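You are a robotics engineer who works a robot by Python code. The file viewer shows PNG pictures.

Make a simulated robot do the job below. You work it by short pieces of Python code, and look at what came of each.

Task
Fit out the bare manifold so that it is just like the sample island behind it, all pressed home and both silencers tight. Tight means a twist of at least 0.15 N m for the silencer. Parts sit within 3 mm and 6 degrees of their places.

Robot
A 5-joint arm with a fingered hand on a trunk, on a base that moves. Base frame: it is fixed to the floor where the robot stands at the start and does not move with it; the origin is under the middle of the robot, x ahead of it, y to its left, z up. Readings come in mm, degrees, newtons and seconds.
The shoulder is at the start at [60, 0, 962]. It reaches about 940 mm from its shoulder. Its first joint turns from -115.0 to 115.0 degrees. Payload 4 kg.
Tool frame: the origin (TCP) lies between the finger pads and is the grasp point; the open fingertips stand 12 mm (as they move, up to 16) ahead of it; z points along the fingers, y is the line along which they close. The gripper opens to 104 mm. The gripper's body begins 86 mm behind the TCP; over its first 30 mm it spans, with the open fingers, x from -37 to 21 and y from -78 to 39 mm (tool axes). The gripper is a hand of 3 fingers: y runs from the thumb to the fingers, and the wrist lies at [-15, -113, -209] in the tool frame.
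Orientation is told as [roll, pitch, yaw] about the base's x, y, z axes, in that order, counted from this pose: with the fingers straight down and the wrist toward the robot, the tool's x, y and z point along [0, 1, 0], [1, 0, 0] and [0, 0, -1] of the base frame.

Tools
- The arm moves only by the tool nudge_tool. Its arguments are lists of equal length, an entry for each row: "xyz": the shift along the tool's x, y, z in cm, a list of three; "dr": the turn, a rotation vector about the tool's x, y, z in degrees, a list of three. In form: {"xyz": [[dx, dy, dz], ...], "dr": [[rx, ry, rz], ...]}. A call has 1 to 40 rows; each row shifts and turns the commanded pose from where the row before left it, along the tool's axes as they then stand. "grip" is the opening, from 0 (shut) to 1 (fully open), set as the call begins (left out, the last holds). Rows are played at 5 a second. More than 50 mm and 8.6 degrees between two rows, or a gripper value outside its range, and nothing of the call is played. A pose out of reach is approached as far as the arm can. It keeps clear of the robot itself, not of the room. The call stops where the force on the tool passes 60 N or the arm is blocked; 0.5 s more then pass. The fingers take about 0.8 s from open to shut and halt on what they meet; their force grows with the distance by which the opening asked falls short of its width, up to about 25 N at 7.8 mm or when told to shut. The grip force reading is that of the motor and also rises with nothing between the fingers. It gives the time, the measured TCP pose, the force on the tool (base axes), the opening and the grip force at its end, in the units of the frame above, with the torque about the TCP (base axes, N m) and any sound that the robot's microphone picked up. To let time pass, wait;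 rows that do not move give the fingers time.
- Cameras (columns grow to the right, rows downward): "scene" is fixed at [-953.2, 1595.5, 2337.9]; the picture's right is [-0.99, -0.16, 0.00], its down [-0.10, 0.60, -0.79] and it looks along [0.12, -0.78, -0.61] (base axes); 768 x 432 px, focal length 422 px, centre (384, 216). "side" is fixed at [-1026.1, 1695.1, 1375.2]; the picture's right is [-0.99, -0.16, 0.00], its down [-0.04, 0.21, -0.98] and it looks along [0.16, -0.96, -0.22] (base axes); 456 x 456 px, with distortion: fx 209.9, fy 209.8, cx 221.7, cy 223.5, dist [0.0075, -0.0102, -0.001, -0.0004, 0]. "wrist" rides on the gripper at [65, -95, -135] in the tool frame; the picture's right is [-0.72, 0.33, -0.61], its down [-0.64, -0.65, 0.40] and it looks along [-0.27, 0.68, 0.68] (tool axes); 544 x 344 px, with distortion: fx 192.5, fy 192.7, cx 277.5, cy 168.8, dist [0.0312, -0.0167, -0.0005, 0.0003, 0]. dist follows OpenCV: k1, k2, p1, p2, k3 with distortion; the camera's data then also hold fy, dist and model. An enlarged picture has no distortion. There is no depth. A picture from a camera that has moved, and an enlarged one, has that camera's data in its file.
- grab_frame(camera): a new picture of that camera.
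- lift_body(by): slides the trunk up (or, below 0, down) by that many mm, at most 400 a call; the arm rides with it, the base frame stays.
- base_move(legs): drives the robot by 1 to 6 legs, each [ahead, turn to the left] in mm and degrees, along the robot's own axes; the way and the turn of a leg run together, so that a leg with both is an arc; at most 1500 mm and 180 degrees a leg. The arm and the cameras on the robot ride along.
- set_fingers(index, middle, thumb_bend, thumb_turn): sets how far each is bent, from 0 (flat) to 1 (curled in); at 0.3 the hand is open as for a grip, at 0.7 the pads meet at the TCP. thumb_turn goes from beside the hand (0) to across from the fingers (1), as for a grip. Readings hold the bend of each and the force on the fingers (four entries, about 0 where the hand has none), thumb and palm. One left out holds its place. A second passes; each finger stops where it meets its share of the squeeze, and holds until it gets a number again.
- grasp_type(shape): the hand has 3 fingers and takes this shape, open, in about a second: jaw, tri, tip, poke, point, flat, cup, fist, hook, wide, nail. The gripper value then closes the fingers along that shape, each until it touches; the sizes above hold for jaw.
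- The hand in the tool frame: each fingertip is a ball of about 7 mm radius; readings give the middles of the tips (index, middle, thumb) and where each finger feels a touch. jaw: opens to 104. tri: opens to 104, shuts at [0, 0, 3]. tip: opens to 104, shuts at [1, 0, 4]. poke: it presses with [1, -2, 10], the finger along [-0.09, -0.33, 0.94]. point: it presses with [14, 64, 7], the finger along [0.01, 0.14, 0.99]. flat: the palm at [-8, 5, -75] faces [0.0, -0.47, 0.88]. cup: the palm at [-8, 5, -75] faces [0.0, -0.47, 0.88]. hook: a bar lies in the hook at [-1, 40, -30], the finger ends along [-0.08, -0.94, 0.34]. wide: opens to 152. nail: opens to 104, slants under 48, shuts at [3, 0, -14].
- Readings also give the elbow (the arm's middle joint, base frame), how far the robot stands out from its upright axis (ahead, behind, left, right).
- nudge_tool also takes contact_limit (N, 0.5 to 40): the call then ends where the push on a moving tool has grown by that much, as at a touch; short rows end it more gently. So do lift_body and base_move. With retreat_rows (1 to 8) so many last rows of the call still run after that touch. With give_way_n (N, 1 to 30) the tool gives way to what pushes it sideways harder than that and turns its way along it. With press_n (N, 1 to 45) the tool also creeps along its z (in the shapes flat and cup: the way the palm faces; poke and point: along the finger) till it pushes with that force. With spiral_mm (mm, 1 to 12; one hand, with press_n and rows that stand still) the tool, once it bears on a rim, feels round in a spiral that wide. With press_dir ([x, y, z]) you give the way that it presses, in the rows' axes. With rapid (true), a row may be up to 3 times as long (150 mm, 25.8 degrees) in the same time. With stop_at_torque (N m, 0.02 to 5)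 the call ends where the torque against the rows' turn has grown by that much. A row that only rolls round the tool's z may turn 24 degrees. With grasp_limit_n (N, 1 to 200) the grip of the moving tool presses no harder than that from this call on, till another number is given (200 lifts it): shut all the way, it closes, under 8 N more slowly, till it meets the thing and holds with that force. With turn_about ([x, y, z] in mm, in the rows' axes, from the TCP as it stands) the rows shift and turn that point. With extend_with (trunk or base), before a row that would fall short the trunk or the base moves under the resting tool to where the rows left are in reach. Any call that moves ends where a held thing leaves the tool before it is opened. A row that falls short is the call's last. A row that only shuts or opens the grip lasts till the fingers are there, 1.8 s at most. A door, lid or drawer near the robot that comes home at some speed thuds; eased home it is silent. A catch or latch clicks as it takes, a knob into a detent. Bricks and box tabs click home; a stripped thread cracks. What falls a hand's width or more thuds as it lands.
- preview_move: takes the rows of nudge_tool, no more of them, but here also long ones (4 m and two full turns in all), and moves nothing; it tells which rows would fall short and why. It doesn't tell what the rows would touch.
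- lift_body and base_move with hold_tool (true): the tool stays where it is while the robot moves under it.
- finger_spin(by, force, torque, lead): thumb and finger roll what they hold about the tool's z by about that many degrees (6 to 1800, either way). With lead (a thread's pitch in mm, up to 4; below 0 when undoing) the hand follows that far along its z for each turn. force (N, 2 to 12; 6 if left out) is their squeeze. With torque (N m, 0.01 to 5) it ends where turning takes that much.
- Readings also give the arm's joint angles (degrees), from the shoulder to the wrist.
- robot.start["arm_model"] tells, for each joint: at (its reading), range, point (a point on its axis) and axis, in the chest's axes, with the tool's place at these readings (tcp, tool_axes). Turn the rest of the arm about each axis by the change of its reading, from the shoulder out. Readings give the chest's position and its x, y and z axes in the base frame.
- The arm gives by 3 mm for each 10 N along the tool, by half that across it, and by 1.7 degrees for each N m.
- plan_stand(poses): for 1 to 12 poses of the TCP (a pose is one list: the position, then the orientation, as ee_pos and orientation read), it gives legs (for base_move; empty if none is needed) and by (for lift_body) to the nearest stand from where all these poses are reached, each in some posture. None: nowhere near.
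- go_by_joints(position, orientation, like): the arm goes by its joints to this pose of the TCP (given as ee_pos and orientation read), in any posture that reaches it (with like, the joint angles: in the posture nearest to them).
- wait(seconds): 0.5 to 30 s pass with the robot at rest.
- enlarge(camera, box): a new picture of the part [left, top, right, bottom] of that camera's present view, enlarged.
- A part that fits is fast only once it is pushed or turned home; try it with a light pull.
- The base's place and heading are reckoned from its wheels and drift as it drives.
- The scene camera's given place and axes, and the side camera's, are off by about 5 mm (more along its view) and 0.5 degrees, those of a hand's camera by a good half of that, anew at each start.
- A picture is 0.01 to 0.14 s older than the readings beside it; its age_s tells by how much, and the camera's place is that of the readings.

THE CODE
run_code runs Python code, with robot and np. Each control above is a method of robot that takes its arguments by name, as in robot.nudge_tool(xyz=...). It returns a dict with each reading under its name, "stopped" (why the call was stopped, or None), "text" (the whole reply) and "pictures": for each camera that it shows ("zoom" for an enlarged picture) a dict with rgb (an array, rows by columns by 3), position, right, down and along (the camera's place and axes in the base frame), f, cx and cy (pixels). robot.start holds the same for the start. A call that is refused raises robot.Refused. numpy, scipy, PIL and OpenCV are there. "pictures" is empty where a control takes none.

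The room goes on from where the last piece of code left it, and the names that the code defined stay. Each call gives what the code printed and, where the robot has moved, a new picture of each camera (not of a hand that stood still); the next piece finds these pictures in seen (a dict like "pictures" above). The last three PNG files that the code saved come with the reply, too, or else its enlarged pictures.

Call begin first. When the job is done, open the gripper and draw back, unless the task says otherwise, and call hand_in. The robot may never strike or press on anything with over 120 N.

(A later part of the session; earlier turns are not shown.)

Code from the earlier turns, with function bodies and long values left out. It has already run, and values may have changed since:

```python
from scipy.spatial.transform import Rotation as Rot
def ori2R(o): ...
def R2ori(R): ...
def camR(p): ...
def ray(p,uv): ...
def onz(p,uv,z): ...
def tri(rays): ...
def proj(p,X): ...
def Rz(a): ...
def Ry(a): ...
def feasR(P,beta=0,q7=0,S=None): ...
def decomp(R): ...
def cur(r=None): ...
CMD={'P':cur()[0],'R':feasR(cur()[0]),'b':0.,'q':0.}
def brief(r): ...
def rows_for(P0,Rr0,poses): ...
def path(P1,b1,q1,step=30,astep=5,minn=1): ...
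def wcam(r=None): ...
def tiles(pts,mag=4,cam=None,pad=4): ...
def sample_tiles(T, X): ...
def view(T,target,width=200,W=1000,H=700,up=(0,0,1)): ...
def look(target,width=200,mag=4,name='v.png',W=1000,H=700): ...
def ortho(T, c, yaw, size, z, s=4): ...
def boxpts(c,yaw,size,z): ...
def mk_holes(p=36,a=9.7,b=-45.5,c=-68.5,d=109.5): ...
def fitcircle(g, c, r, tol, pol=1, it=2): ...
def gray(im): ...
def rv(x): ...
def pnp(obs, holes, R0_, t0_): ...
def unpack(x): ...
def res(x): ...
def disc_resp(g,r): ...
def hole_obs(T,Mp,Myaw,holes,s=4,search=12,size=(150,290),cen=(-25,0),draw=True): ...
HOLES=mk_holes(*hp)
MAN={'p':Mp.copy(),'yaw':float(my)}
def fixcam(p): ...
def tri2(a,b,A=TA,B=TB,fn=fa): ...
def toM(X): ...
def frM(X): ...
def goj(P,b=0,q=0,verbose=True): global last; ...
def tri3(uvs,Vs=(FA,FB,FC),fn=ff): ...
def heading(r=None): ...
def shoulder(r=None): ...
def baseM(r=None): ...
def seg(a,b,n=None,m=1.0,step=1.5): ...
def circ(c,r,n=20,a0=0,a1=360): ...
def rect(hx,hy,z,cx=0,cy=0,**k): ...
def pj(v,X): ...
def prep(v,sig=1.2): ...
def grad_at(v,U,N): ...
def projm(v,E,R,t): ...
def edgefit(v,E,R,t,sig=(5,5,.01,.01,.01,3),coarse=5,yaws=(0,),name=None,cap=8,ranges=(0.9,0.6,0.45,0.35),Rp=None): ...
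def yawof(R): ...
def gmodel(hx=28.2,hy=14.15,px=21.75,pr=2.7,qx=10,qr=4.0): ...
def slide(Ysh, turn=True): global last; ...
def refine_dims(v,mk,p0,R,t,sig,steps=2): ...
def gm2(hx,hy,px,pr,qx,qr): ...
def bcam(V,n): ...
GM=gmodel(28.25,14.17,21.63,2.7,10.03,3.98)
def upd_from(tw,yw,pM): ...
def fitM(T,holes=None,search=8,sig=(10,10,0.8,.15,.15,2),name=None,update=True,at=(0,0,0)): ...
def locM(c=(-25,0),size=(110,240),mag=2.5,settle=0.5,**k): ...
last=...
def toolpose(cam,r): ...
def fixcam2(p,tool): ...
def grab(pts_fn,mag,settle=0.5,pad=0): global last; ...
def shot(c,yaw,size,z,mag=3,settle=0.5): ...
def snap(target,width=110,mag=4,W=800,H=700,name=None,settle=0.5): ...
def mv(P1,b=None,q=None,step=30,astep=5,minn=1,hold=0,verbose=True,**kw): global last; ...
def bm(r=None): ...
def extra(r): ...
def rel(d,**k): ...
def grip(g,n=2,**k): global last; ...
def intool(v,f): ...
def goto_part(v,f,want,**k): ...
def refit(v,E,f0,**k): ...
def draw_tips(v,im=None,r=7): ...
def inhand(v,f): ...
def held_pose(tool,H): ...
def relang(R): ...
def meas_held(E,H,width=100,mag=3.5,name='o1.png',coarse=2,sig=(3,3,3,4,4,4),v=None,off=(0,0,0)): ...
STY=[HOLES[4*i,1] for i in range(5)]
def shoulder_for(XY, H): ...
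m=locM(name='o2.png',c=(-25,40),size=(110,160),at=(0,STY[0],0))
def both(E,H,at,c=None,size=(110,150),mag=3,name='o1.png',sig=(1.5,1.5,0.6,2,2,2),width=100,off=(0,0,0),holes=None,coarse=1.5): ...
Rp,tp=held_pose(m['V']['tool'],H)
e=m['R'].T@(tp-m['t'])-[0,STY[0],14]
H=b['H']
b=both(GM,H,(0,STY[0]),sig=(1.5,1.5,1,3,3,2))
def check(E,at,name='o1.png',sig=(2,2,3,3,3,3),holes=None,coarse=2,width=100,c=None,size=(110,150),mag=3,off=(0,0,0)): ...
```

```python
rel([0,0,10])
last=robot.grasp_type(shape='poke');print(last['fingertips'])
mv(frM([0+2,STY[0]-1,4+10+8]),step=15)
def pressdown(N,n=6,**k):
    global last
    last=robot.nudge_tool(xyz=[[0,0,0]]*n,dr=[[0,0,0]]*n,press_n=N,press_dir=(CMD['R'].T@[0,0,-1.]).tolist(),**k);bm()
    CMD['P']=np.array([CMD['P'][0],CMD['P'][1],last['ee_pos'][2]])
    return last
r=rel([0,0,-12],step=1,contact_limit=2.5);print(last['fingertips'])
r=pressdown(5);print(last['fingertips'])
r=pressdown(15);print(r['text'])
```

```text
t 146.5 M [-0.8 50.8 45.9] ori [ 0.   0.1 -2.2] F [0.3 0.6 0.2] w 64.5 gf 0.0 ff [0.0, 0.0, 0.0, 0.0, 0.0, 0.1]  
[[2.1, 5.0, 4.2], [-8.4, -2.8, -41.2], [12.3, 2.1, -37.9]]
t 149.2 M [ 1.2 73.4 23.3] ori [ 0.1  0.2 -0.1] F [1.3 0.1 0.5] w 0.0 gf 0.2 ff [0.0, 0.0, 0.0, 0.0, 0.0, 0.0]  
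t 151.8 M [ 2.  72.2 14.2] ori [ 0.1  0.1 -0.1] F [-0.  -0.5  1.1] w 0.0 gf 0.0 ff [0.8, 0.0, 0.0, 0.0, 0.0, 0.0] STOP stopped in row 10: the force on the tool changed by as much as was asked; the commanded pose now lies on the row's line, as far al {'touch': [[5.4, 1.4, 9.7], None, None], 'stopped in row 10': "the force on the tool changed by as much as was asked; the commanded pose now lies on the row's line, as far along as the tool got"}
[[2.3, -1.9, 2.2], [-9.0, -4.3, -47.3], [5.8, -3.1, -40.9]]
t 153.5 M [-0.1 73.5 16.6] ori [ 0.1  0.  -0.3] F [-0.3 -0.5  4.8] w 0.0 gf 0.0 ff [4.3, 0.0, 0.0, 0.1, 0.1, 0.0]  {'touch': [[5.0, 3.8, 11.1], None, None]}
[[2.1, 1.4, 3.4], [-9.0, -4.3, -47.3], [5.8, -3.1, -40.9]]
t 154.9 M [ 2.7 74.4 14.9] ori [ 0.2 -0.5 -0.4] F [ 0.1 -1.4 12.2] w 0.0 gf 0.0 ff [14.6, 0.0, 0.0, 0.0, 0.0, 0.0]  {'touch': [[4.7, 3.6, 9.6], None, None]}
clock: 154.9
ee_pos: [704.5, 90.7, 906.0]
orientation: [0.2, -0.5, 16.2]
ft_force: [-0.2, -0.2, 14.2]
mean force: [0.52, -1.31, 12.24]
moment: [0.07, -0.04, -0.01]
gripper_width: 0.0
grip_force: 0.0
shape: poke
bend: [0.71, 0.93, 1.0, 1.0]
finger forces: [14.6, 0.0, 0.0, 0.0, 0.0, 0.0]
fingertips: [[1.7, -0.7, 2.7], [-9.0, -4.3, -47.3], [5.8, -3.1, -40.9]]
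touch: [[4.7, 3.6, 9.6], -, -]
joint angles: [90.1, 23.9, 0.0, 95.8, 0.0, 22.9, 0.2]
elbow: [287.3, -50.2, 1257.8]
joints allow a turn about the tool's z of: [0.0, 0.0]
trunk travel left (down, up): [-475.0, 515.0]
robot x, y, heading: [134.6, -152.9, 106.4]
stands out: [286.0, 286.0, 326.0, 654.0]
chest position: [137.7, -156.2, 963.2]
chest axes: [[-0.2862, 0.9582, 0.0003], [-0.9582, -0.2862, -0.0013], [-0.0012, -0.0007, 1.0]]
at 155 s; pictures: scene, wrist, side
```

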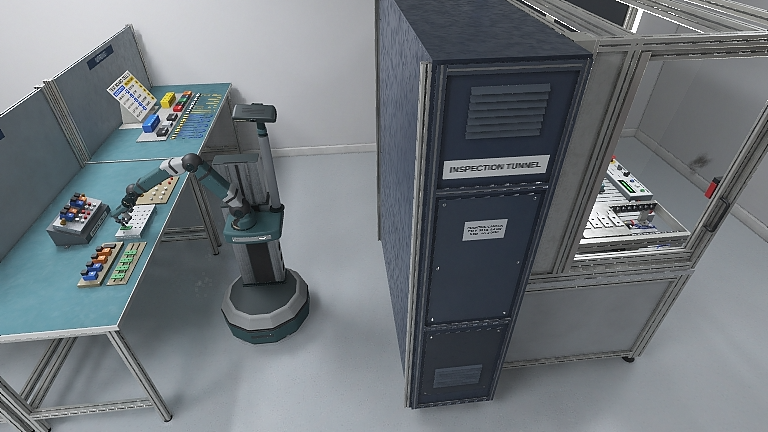

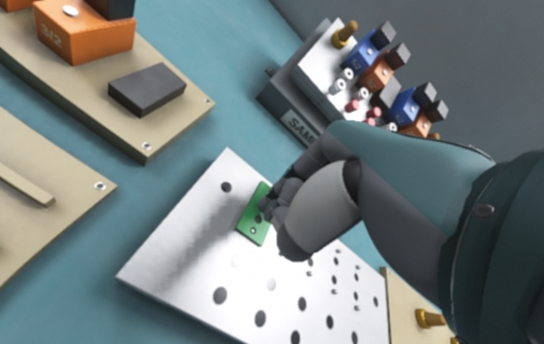

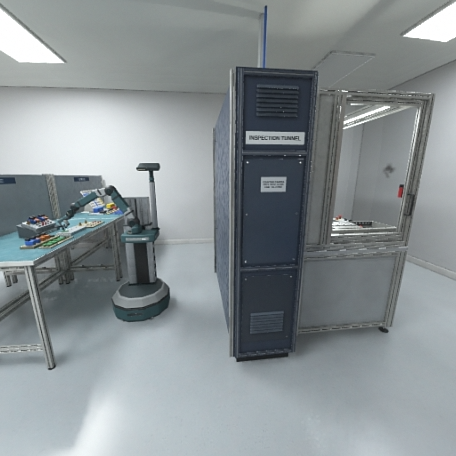

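```python
rel([0,0,45],step=10)
last=robot.grasp_type(shape='jaw');grip(0.69,n=1)
GPOS={1:(-84.6,435.8,-8.7),2:(-84.6,380.4,-8.7),3:(-84.6,324.9,-8.7),4:(-84.6,269.4,-8.7)}
def pick_gasket(k):
    g=np.array(GPOS[k])
    mv(frM([-85,toM(CMD['P'])[1],65]),verbose=False,grip=0.69)
    slide(g[1]+1.8-15)
    goj(frM([g[0],g[1]+1.8,40]),verbose=False)
    v=snap(frM(g),100,3.5)
    f=edgefit(v,GM,Rz(MAN['yaw']),frM(g),coarse=9,yaws=(-1.5,0,1.5),sig=(8,8,1,.1,.1,3),name='o1.png');print(f['inl'],f['x'],intool(v,f))
    assert f['inl']>0.75 and abs(intool(v,f)[1])<2
    upd_from(f['t'],yawof(f['R']),g)
    goto_part(v,f,(-1.8,0,16),step=10,verbose=False)
    v=snap(f['t'],100,3.5);f=refit(v,GM,f,coarse=3,sig=(5,5,1,.1,.1,3));print(f['inl'],intool(v,f))
    assert f['inl']>0.75
    r=goto_part(v,f,(-1.8,0,3.3),step=3,contact_limit=3);assert not r['stopped']
    v=snap(f['t'],100,3.5);f=refit(v,GM,f,coarse=3,sig=(5,5,1,.1,.1,3));print(f['inl'],intool(v,f))
    e=intool(v,f)[0]-[-1.8,0,3.3]
    if abs(e[2])>0.7 or np.abs(e).max()>1.2:
        goto_part(v,f,(-1.8,0,3.3));v=snap(f['t'],100,3.5);f=refit(v,GM,f,coarse=3,sig=(5,5,1,.1,.1,3));print(f['inl'],intool(v,f))
    grip(0.6);grip(0.0,n=8,grasp_limit_n=6)
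    assert 48<last['gripper_width']<56
    H=inhand(v,f)
    rel([0,0,12],step=3,verbose=False);rel([0,0,45],step=12)
    v,f,H=meas_held(GM,H,sig=(2,2,0.5,4,3,3),name='o1.png')
    return H
H=pick_gasket(4)
```

```text
t 156.5 M [ 2.7 72.6 51.4] ori [ 0.1  0.2 -0.3] F [ 0.  -0.3 -0.5] w 0.0 gf 0.1 ff [0.1, 0.0, 0.1, 0.1, 0.0, 0.0]  
t 158.8 M [ 2.6 72.7 51.2] ori [ 0.1  0.2 -0.3] F [ 0.  -0.1  0.2] w 72.9 gf 0.0 ff [0.1, 0.0, 0.0, 0.1, 0.1, 0.0]  
slide -> (array([-610.28,  194.46]), array([-610.49,  254.46]), np.float64(90.20611823687172)) None
0.9325842696629213 [-0.36 -0.56  0.19 -0.    0.01  0.21] (array([-1.5 ,  0.18, 48.45]), np.float64(0.19410550660534298))
0.9044943820224719 (array([-2.8 ,  0.42, 16.38]), np.float64(-0.30219429076876736))
t 165.9 M [-83.8 270.1  -7. ] ori [-0.2  0.   0.1] F [-0.2 -0.8  0. ] w 73.3 gf 0.1 ff [0.1, 0.0, 0.1, 0.0, 0.0, 0.0]  
0.9325842696629213 (array([-0.85,  0.  ,  1.8 ]), np.float64(-0.24729798064952035))
t 167.0 M [-83.4 271.4  -4.2] ori [-0.1 -0.1  0.1] F [-0.4 -1.  -0.1] w 73.3 gf 0.1 ff [0.1, 0.1, 0.0, 0.1, 0.0, 0.0]  
0.898876404494382 (array([-2.44, -0.18,  3.3 ]), np.float64(-0.301536615784773))
t 168.6 M [-83.4 271.4  -4.1] ori [-0.1 -0.1  0.1] F [-0.1 -0.1 -0.3] w 63.7 gf 0.2 ff [0.1, 0.0, 0.0, 0.1, 0.0, 0.0]  
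t 171.0 M [-83.4 271.4  -4.1] ori [-0.1 -0.1  0.1] F [-0.   0.1  0.1] w 51.5 gf 5.8 ff [3.5, 1.9, 0.1, 0.0, 5.6, 0.1]  {'touch': [[5.6, 26.1, 4.2], [-10.9, 26.8, 3.2], [-0.6, -29.7, 2.8]]}
t 173.5 M [-83.6 272.5  52.7] ori [-0.1 -0.1  0.1] F [ 0.1  0.5 -0.7] w 51.5 gf 6.5 ff [3.6, 1.9, 0.0, 0.0, 5.6, 0.0]  {'touch': [[6.1, 25.8, 4.4], [-11.3, 26.8, 4.2], [0.6, -29.9, 3.0]]}
held t [-2.28 -1.12  3.29] ang [-1.02 -0.46 -0.58] inl 0.74 rms 0.07 sd [0.29 0.2  0.44 0.52 0.3  0.15]
at 174 s; pictures: scene, wrist, side, o1.png
```

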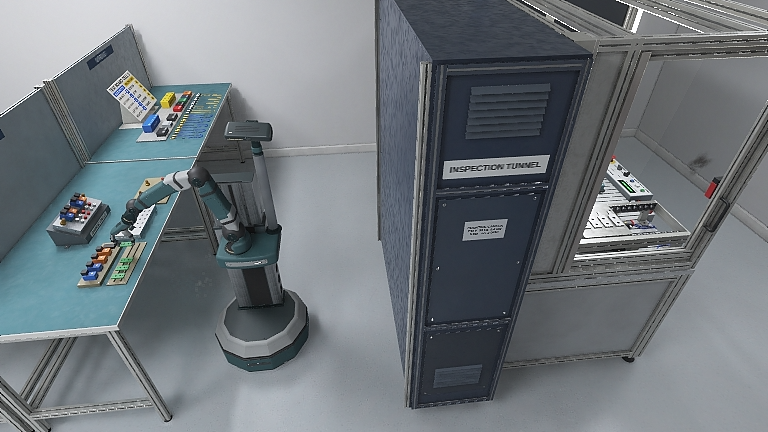

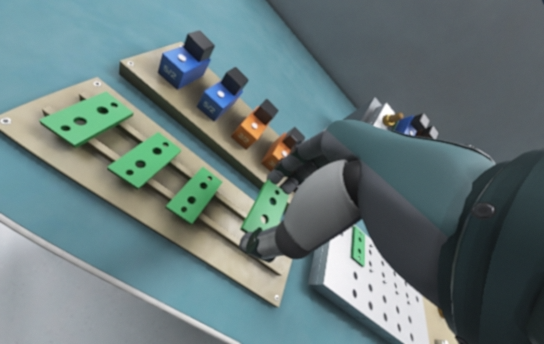

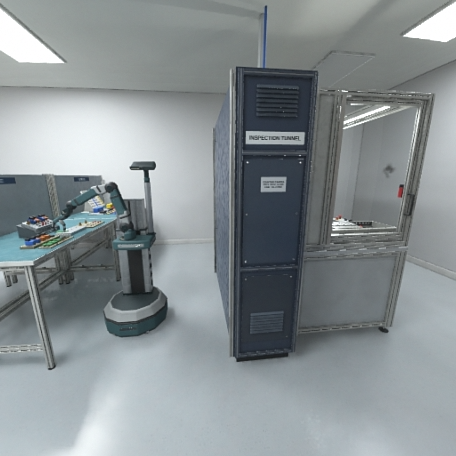

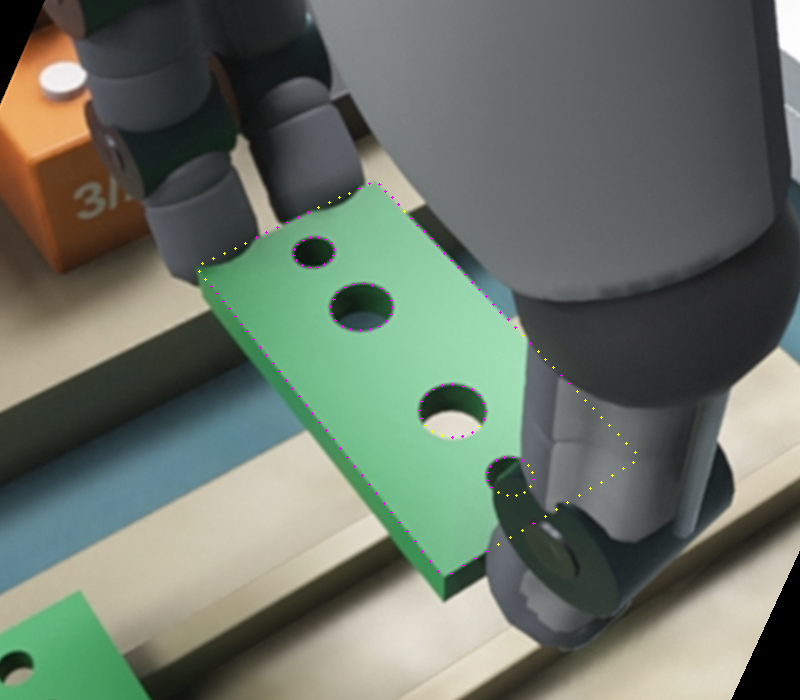

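```python
COVERED=set([0])
def free_holes():
    return np.array([h for i,h in enumerate(HOLES) if not(i<20 and i%4<2 and i//4 in COVERED) and i not in FILLED])
FILLED=set()
def align(E,H,at,ztop,tol=0.45,n=5,gain=0.7,**k):
    for i in range(n):
        b=both(E,H,at,holes=free_holes(),**k);H=b['H'];e=b['err']-[0,0,ztop]
        assert b['f']['inl']>0.5
        if np.hypot(e[0],e[1])<tol and abs(e[2])<1.5: break
        if i<n-1: rel(-e*(gain if np.abs(e).max()<2.5 else 0.95),verbose=False,hold=1)
    return b
def place_gasket(st,H):
    Y=STY[st]
    slide(shoulder_for((0,Y),H))
    mv(frM([0,Y+2,50]),verbose=False)
    m=locM(c=(-25,Y-20),size=(110,170),at=(0,Y,0),holes=free_holes())
    Rp,tp=held_pose(m['V']['tool'],H);e=m['R'].T@(tp-m['t'])-[0,Y,13]
    assert np.abs(e[:2]).max()<8
    rel(-e,step=10,verbose=False)
    b=align(GM,H,(0,Y),12)
    assert np.hypot(*b['err'][:2])<0.8 and abs(b['ang'][2])<1.3
    rel([0,0,-6],step=0.5,contact_limit=2.5)
    b=both(GM,b['H'],(0,Y),sig=(1.5,1.5,1,3,3,2),holes=free_holes())
    return b
def release_gasket(st):
    grip(0.62,n=4);rel([0,0,25],step=6,verbose=False);rel([0,-25,0],verbose=False);COVERED.add(st)
    return check(GM,(0,STY[st],4),holes=free_holes(),name='o2.png')
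b=place_gasket(1,H)
if b['err'][2]<8.8 and np.hypot(*b['err'][:2])<1.0: c=release_gasket(1)
```

```text
slide -> (array([-611.06,  -36.11]), array([-611.08,   23.89]), np.float64(90.01937499888673)) None
locM n 15 x [-1.2   5.71 -0.91 -0.09 -0.06  0.12] rms 0.44
part in M: err [ 0.18 -0.08 12.92] ang [ 1.19  0.37 -0.26] | inl 0.77 H [-2.71 -0.76  3.39] | man n 8 rms 0.40 tiles 4
t 181.8 M [ 1.9 39.5 11.4] ori [-0.1  0.2  0.5] F [ 0.6 -0.8  0.9] w 50.8 gf 6.1 ff [3.9, 3.0, 0.1, 0.1, 5.3, 0.0]  {'touch': [[6.6, 26.7, 4.7], [-11.3, 27.0, 3.8], [0.1, -28.8, 2.9]]}
part in M: err [0.19 0.1  8.5 ] ang [ 0.88  0.46 -0.22] | inl 0.79 H [-2.62 -0.68  3.  ] | man n 8 rms 0.42 tiles 4
t 183.8 M [ 0.3 39.5 11.3] ori [-0.1  0.2  0.4] F [0.2 0.  0.3] w 64.7 gf 0.0 ff [0.0, 0.0, 0.1, 0.0, 0.1, 0.1]  
placed: err [ 0.72 -0.05 -0.45] ang [ 0.54 -0.19  0.13] | inl 0.99 sd [0.26 0.13 0.51] | man n 11 rms 0.38
at 186 s; pictures: scene, wrist, side, o1.png, o2.png
```

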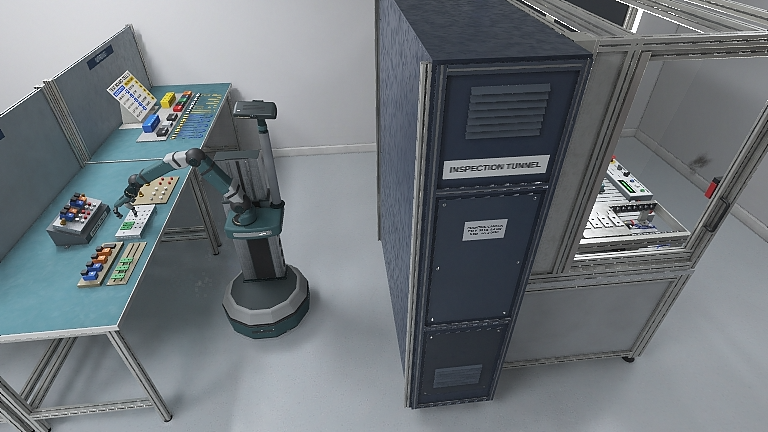

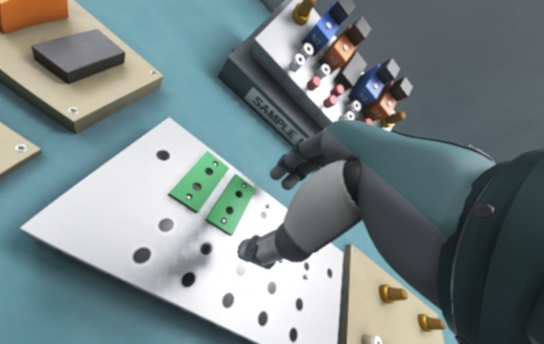

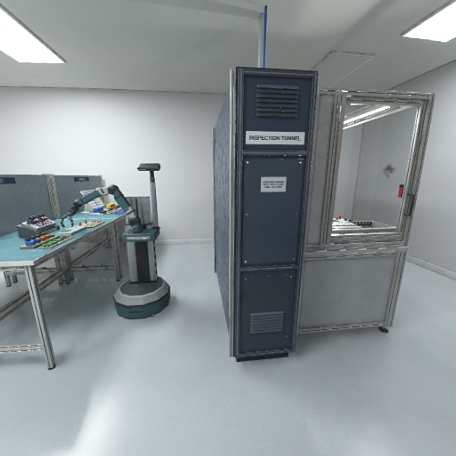

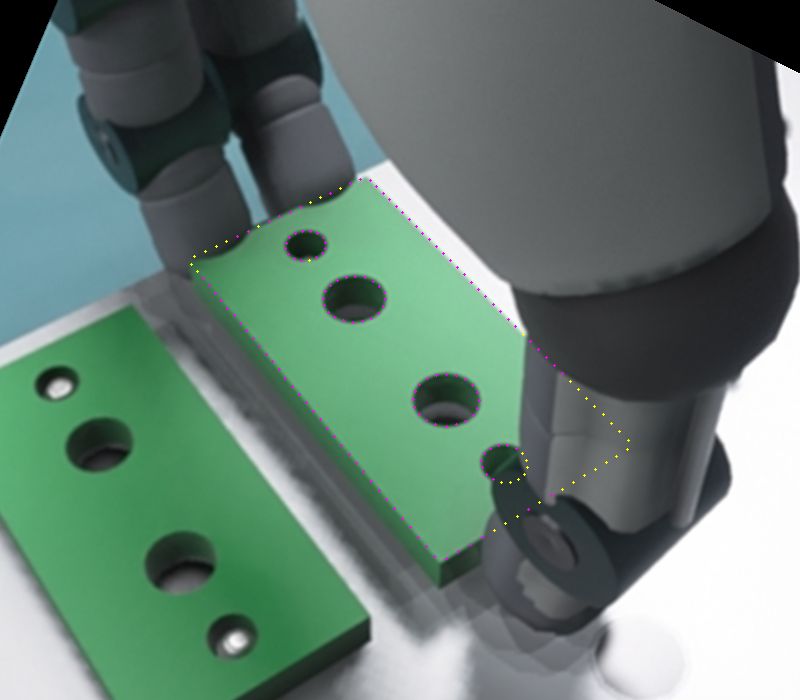

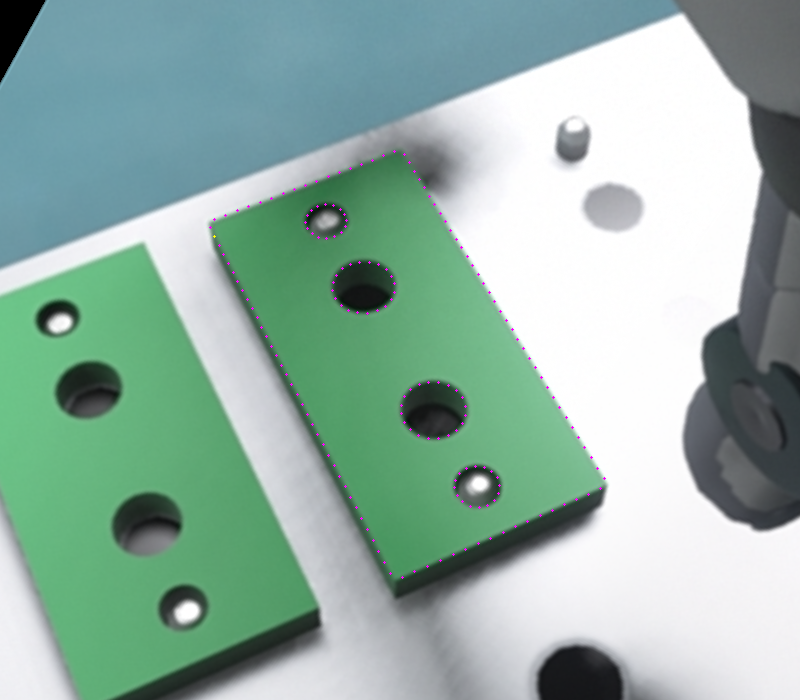

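```python
rel([0,0,25],verbose=False)
H=pick_gasket(3)
b=place_gasket(2,H)
if b['err'][2]<8.8 and np.hypot(*b['err'][:2])<0.8: c=release_gasket(2)
```

```text
slide -> (array([-611.5 ,  254.32]), array([-611.7 ,  314.32]), np.float64(90.18728434307337)) None
0.9044943820224719 [-1.19 -1.2  -0.26 -0.    0.02  0.37] (array([-3.14, -0.55, 48.64]), np.float64(0.8160639698328644))
0.9213483146067416 (array([-1.84,  0.9 , 16.03]), np.float64(0.8085733112328022))
t 194.3 M [-84.9 325.8  -5.3] ori [ 0.   0.2 -0.9] F [ 0.  -0.9  0.7] w 70.7 gf 0.0 ff [0.1, 0.0, 0.0, 0.0, 0.1, 0.0]  
0.898876404494382 (array([-1.4 , -1.12,  2.96]), np.float64(0.8051033029392372))
t 196.0 M [-84.9 325.8  -5.3] ori [ 0.   0.2 -0.9] F [ 0.3 -0.1 -0. ] w 62.8 gf 0.2 ff [0.1, 0.1, 0.0, 0.0, 0.0, 0.0]  
t 198.4 M [-84.9 325.8  -5.3] ori [ 0.   0.2 -0.9] F [-0.  -0.1  0.1] w 51.7 gf 5.9 ff [3.3, 2.1, 0.0, 0.0, 5.3, 0.0]  {'touch': [[5.9, 27.5, 3.6], [-11.1, 27.2, 3.2], [0.4, -29.4, 2.9]]}
t 201.0 M [-84.6 327.7  52.4] ori [ 0.1  0.2 -0.9] F [0.4 0.3 0.4] w 51.3 gf 6.2 ff [3.5, 2.4, 0.0, 0.1, 6.0, 0.0]  {'touch': [[5.5, 26.6, 4.2], [-11.0, 26.9, 4.6], [0.0, -28.6, 2.6]]}
held t [-1.21 -0.04  2.89] ang [-0.66 -0.21 -1.02] inl 0.74 rms 0.07 sd [0.29 0.2  0.43 0.51 0.3  0.16]
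slide -> (array([-608.83,  -78.49]), array([-609.31,  -18.49]), np.float64(90.46147327921715)) None
locM n 11 x [-0.84  4.57  0.28 -0.    0.08  0.16] rms 0.60
part in M: err [ 0.3  -0.52 12.74] ang [-0.57 -0.25  0.46] | inl 0.67 H [-1.21 -0.04  2.89] | man n 8 rms 0.37 tiles 4
part in M: err [ 0.37 -0.86 12.66] ang [ 0.93 -0.53  0.47] | inl 0.78 H [-1.57  0.    3.01] | man n 8 rms 0.36 tiles 4
part in M: err [ 0.47 -0.85 11.41] ang [ 0.72 -0.44  0.45] | inl 0.78 H [-1.58  0.02  3.03] | man n 8 rms 0.45 tiles 4
part in M: err [-0.09  0.14 12.47] ang [0.02 0.02 1.9 ] | inl 0.76 H [-1.76  0.25  2.89] | man n 8 rms 0.28 tiles 4
Traceback (most recent call last):
  File "code35", line 4, in <module>
    b=place_gasket(2,H)
  File "code34", line 22, in place_gasket
    assert np.hypot(*b['err'][:2])<0.8 and abs(b['ang'][2])<1.3
           ^^^^^^^^^^^^^^^^^^^^^^^^^^^^^^^^^^^^^^^^^^^^^^^^^^^^
AssertionError
at 210 s; pictures: scene, wrist, side, o1.png
```

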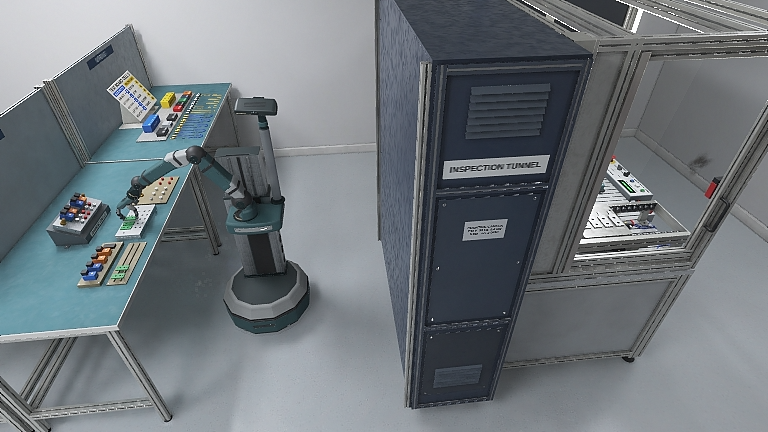

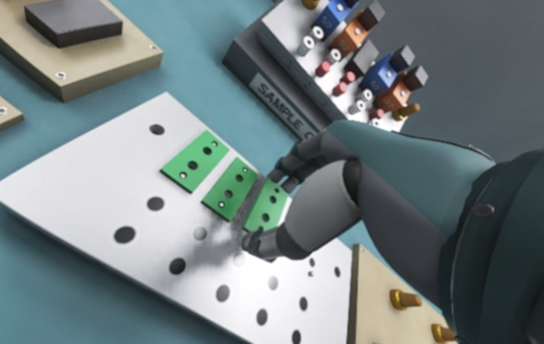

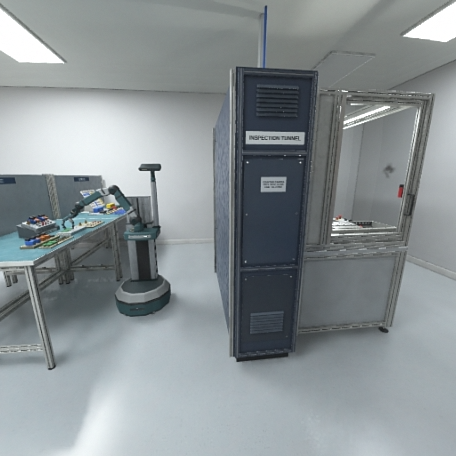

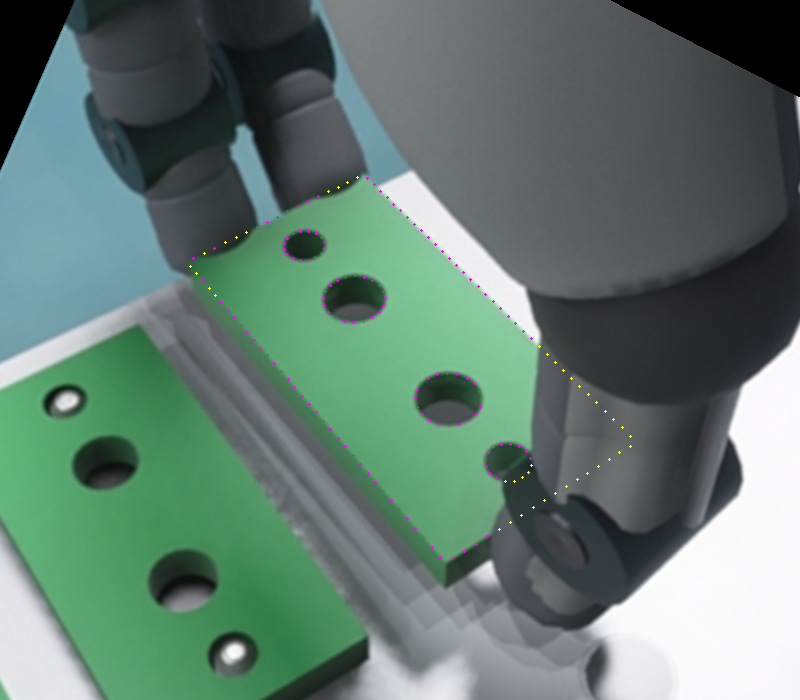

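```python
def align(E,H,at,ztop,tol=0.45,n=6,gain=0.75,ytol=0.8,**k):
    for i in range(n):
        b=both(E,H,at,holes=free_holes(),**k);H=b['H'];e=b['err']-[0,0,ztop]
        assert b['f']['inl']>0.5
        if np.hypot(e[0],e[1])<tol and abs(e[2])<1.5 and abs(b['ang'][2])<ytol: break
        if i<n-1:
            q=CMD['q']
            if abs(b['ang'][2])>=ytol*0.75: q=float(np.clip(q+b['ang'][2]/0.8*0.85,-4,4))
            rel(-e*(gain if np.abs(e).max()<2.5 else 0.95),q=q,verbose=False,hold=1)
    return b
def lower_gasket(st,H):
    Y=STY[st]
    b=align(GM,H,(0,Y),12)
    assert np.hypot(*b['err'][:2])<0.8 and abs(b['ang'][2])<1.3
    rel([0,0,-7],step=0.5,contact_limit=2.5)
    return both(GM,b['H'],(0,Y),sig=(1.5,1.5,1,3,3,2),holes=free_holes())
def place_gasket(st,H):
    Y=STY[st]
    slide(shoulder_for((0,Y),H)+3)
    mv(frM([0,Y+2,50]),verbose=False)
    m=locM(c=(-25,Y-20),size=(110,170),at=(0,Y,0),holes=free_holes())
    Rp,tp=held_pose(m['V']['tool'],H);e=m['R'].T@(tp-m['t'])-[0,Y,13]
    assert np.abs(e[:2]).max()<9
    rel(-e,step=10,verbose=False)
    return lower_gasket(st,H)
b=lower_gasket(2,H)
if b['err'][2]<8.9 and np.hypot(*b['err'][:2])<0.8 and abs(b['ang'][2])<1.5: c=release_gasket(2)
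```

```text
part in M: err [-0.1   0.14 12.51] ang [0.17 0.08 1.98] | inl 0.78 H [-1.75  0.24  2.84] | man n 8 rms 0.29 tiles 4
part in M: err [-0.06 -0.69 11.29] ang [ 2.31 -0.28 -0.13] | inl 0.76 H [-1.98  0.36  2.84] | man n 10 rms 0.68 tiles 4
part in M: err [ 0.01  1.15 12.11] ang [ 1.56 -0.53 -1.43] | inl 0.77 H [-1.11  0.2   2.94] | man n 9 rms 0.66 tiles 4
part in M: err [ 1.05 -0.65 11.99] ang [ 0.5  -0.15  0.42] | inl 0.77 H [-1.65  0.21  2.83] | man n 9 rms 0.33 tiles 4
part in M: err [ 0.11 -0.55 11.93] ang [ 0.54 -0.13  0.45] | inl 0.78 H [-1.63  0.19  2.8 ] | man n 9 rms 0.39 tiles 4
part in M: err [ 0.32  0.38 12.79] ang [ 0.62 -0.17  0.46] | inl 0.77 H [-1.63  0.18  2.78] | man n 8 rms 0.32 tiles 4
t 218.8 M [ 0.4  2.3 11.1] ori [0.5 0.  0.1] F [0.3 0.1 0.7] w 51.4 gf 6.5 ff [3.3, 2.8, 0.0, 0.1, 5.6, 0.1] STOP stopped in row 12: the force on the tool changed by as much as was asked; the commanded pose now lies on the row's line, as far al {'touch': [[6.2, 27.6, 4.5], [-10.7, 27.8, 4.8], [0.1, -28.4, 3.3]], 'stopped in row 12': "the force on the tool changed by as much as was asked; the commanded pose now lies on the row's line, as far along as the tool got"}
part in M: err [0.12 0.25 8.46] ang [-0.21 -0.07  0.35] | inl 0.76 H [-1.57  0.12  2.42] | man n 8 rms 0.32 tiles 4
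t 220.8 M [ 0.5  1.9 10.9] ori [0.5 0.  0.1] F [0.1 0.  0.4] w 64.4 gf 0.1 ff [0.0, 0.0, 0.0, 0.1, 0.0, 0.0]  
placed: err [-0.92  1.06  2.68] ang [-1.02  1.81 -0.59] | inl 0.75 sd [0.24 0.12 0.47] | man n 10 rms 0.21
at 223 s; pictures: scene, wrist, side, o1.png, o2.png
```

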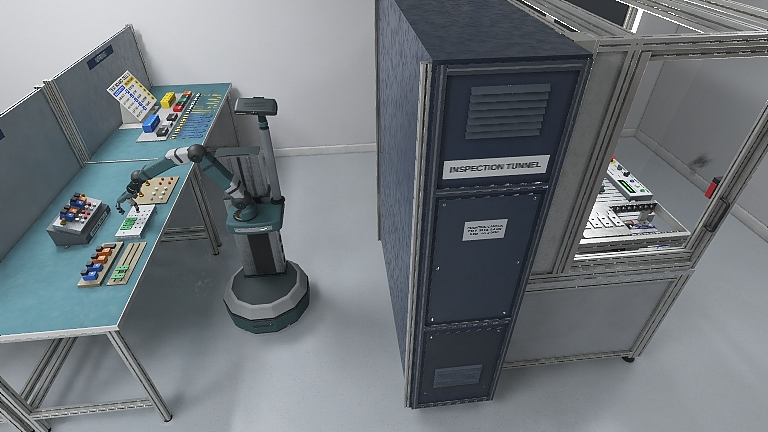

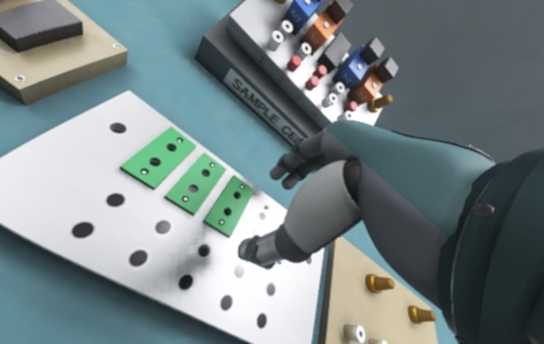

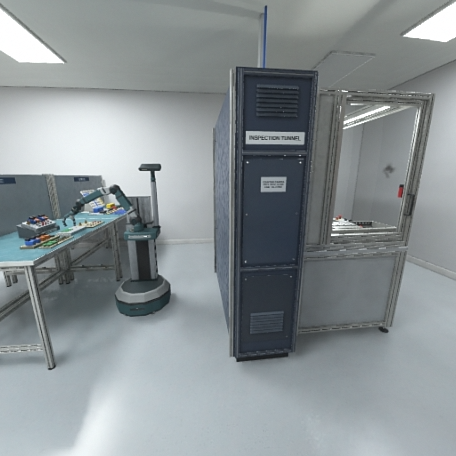

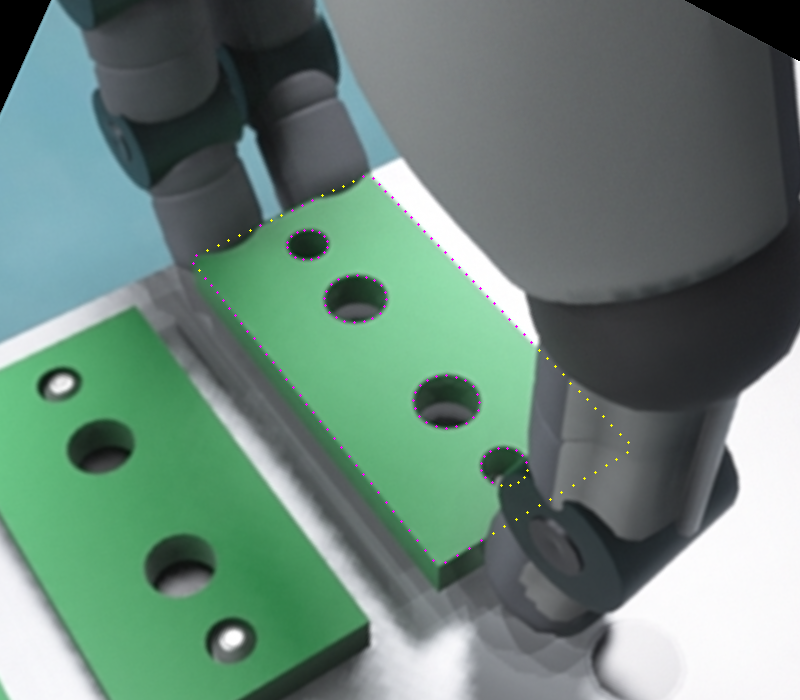

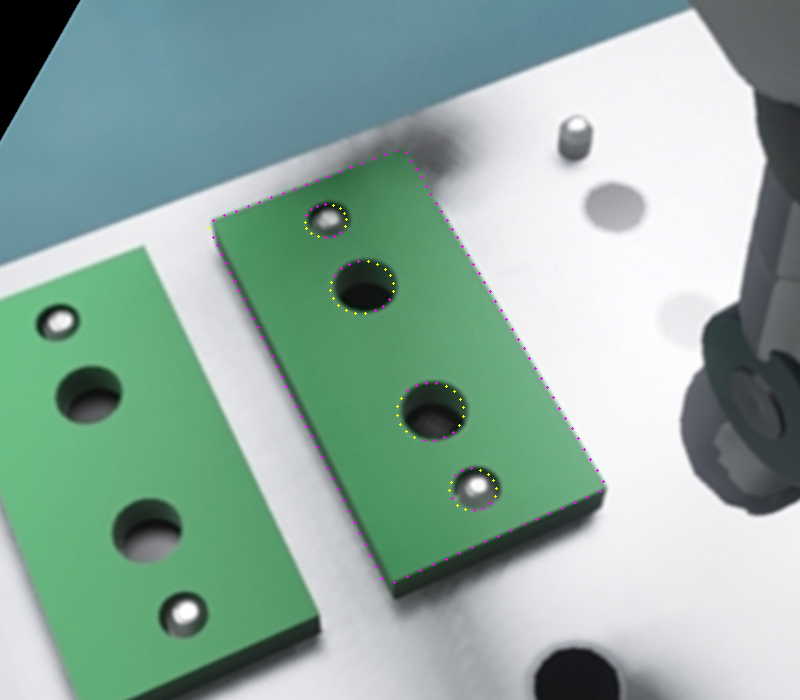

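```python
GM=np.vstack([gmodel(28.25,14.17,21.63,2.7,10.03,3.98),seg((-28.25,14.17,-3.9),(28.25,14.17,-3.9),step=2.5),seg((-28.25,-14.17,-3.9),(-28.25,14.17,-3.9),step=2.5),circ((10.03,0,0),3.98,20,9,369),circ((-10.03,0,0),3.98,20,9,369)])
c=check(GM,(0,STY[2],4),holes=free_holes(),name='o2.png')
assert abs(c['err'][2])<1
rel([0,0,25],q=0,verbose=False)
H=pick_gasket(2)
b=place_gasket(3,H)
if b['err'][2]<8.9 and np.hypot(*b['err'][:2])<0.8 and abs(b['ang'][2])<1.5: c=release_gasket(3)
```

```text
placed: err [0.15 0.06 0.62] ang [ 1.68  0.21 -0.11] | inl 0.93 sd [0.24 0.11 0.46] | man n 10 rms 0.20
slide -> (array([-613.57,  303.56]), array([-614.64,  363.55]), np.float64(91.01343723008915)) None
0.8273092369477911 [-1.1  -1.9   0.09 -0.    0.02  0.45] (array([-2.95, -1.13, 48.17]), np.float64(0.10231902149423888))
0.8192771084337349 (array([-1.87,  0.15, 15.59]), np.float64(0.08588956271304227))
t 232.4 M [-85.  381.7  -3.4] ori [ 0.   0.  -0.1] F [ 0.  -0.2  0.2] w 69.8 gf 0.0 ff [0.0, 0.0, 0.1, 0.0, 0.1, 0.0]  
0.8273092369477911 (array([-1.62, -0.1 ,  3.07]), np.float64(0.06098879629766785))
t 234.0 M [-85.  381.7  -3.5] ori [ 0.   0.  -0.1] F [ 0.1 -0.1 -0.1] w 61.4 gf 0.0 ff [0.0, 0.0, 0.0, 0.0, 0.0, 0.0]  
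t 235.9 M [-85.  381.7  -3.5] ori [ 0.   0.  -0.1] F [-0.2 -0.2  0.1] w 52.1 gf 6.6 ff [3.5, 2.2, 0.1, 0.0, 5.7, 0.1]  {'touch': [[5.6, 27.9, 4.8], [-10.6, 28.1, 3.7], [-0.3, -28.6, 3.3]]}
t 238.9 M [-85.2 382.   54.6] ori [ 0.   0.  -0.1] F [ 0.3 -0.2 -0.4] w 52.1 gf 6.0 ff [3.6, 2.1, 0.0, 0.1, 5.7, 0.0]  {'touch': [[6.1, 28.7, 3.3], [-11.9, 27.5, 3.4], [-0.4, -28.6, 2.8]]}
held t [-1.8   0.49  2.91] ang [ 0.41 -0.4  -0.06] inl 0.69 rms 0.07 sd [0.28 0.19 0.41 0.46 0.28 0.15]
slide -> (array([-609.76, -108.5 ]), array([-611.42,  -48.52]), np.float64(91.58393828766899)) None
locM n 9 x [-3.28  6.82 -0.39 -0.05 -0.04  0.2 ] rms 0.32
part in M: err [ 0.36  0.14 13.2 ] ang [ 1.74 -0.44  0.17] | inl 0.71 H [-1.92  0.33  3.19] | man n 6 rms 0.19 tiles 4
t 248.7 M [ -0.7 -34.2  11.5] ori [ 0.1 -0.1  0.2] F [0.2 0.7 0.7] w 51.1 gf 6.1 ff [3.4, 2.4, 0.1, 0.0, 5.8, 0.0] STOP stopped in row 14: the force on the tool changed by as much as was asked; the commanded pose now lies on the row's line, as far al {'touch': [[5.9, 28.5, 3.6], [-11.1, 29.6, 5.6], [-0.4, -29.1, 3.9]], 'stopped in row 14': "the force on the tool changed by as much as was asked; the commanded pose now lies on the row's line, as far along as the tool got"}
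part in M: err [-0.03  0.22  8.04] ang [ 0.9  -0.27  0.02] | inl 0.71 H [-1.96  0.32  3.14] | man n 6 rms 0.22 tiles 4
t 250.8 M [ -0.5 -34.4  11.3] ori [ 0.1 -0.1  0.1] F [-0.2  0.1  0.2] w 67.8 gf 0.0 ff [0.1, 0.0, 0.0, 0.1, 0.0, 0.0]  
placed: err [0.29 0.12 0.54] ang [ 1.43  0.18 -0.33] | inl 0.93 sd [0.24 0.11 0.45] | man n 8 rms 0.20
at 253 s; pictures: scene, wrist, side, o1.png, o2.png
```

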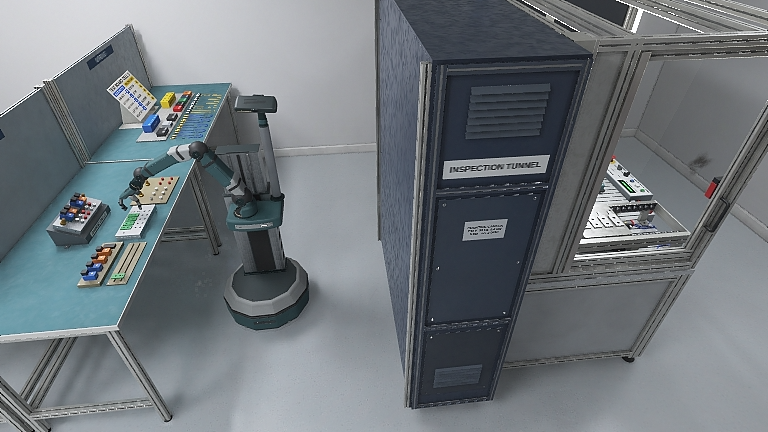

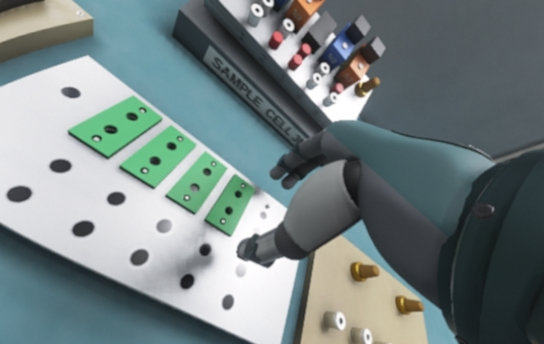

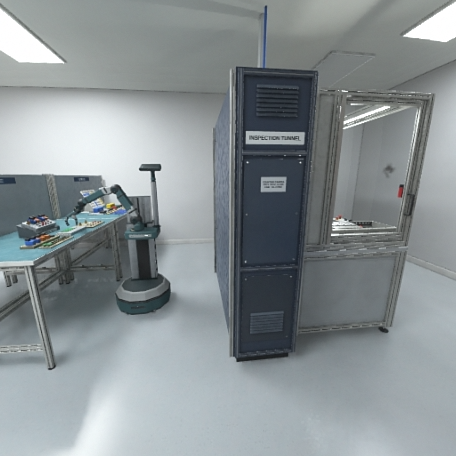

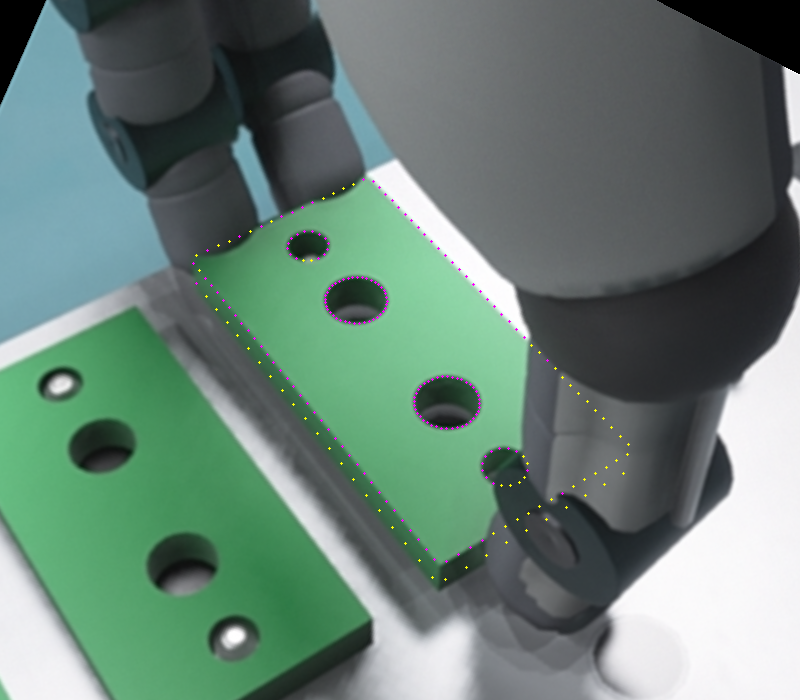

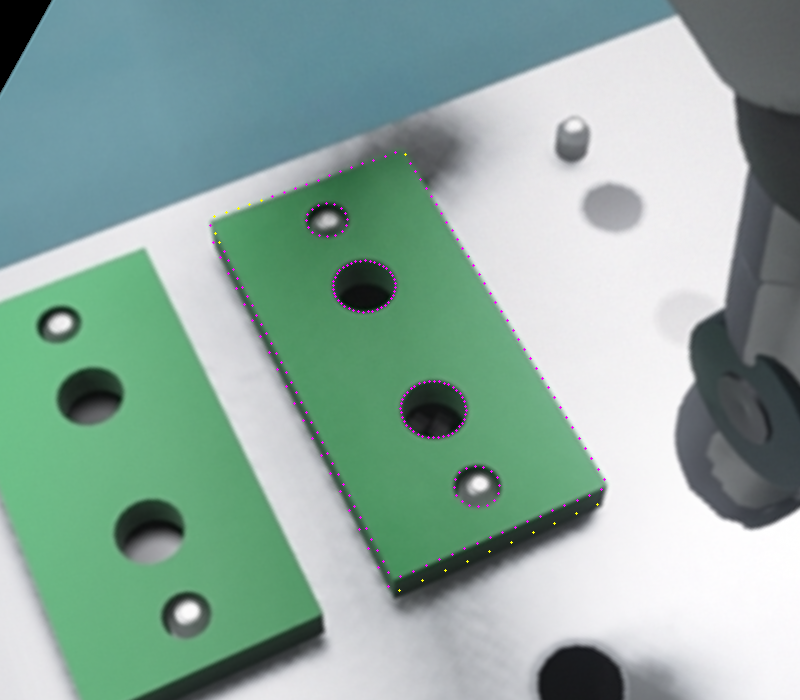

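```python
def gm3(hx,hy,px,pr,qx,qr,th):
    c=[(-hx,-hy,th),(hx,-hy,th),(hx,hy,th),(-hx,hy,th)]
    return np.vstack([seg(c[i],c[(i+1)%4],n=(20,40)[(i+1)%2]) for i in range(4)]+[circ((px,0,th),pr,16),circ((-px,0,th),pr,16),circ((qx,0,th),qr,30),circ((-qx,0,th),qr,30),seg((-hx,-hy,0),(-hx,hy,0),n=30)])
for st,P in ((3,[-45,-62,36]),(2,[-70,-20,30])):
    mv(frM(P),verbose=False)
    c=check(GM,(0,STY[st],4.5),holes=free_holes(),name=None,size=(110,200),mag=3.5)
    m=c['m'];t=m['R']@np.array([0,STY[st],0])+m['t']
    print(refine_dims(c['v'],gm3,[28,14,21.5,2.7,10,4,5],m['R'],t,(1,1,.01,.01,.01,2),steps=3))
    f=edgefit(c['v'],gm3(28,14,21.5,2.7,10,4,5),m['R'],t,sig=(1,1,3,.01,.01,2),coarse=1,name='o%d.png'%(st-1));print(f['x'],f['inl'],f['rms'])
```

```text
placed: err [ 0.72  0.04 -0.27] ang [ 0.81  0.24 -0.27] | inl 0.96 sd [0.37 0.11 0.46] | man n 10 rms 0.27
(array([28.32, 14.15, 21.78,  2.61, 10.13,  3.96,  2.14]), np.float64(0.14284800544076195))
[-0.03  0.29  0.08  0.    0.   -0.28] 0.8636363636363636 0.08183821314642073
placed: err [0.28 0.03 0.36] ang [ 0.24  0.29 -0.16] | inl 0.84 sd [0.55 0.12 0.54] | man n 8 rms 0.22
(array([ 185.84,   29.7 ,   44.67,    5.08,   20.63,    8.02, -168.45]), np.float64(0.150929675735733))
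[-0.47  0.25  0.51 -0.    0.   -0.15] 0.6859504132231405 0.07536450458136329
at 256 s; pictures: scene, wrist, side, o2.png, o1.png
```

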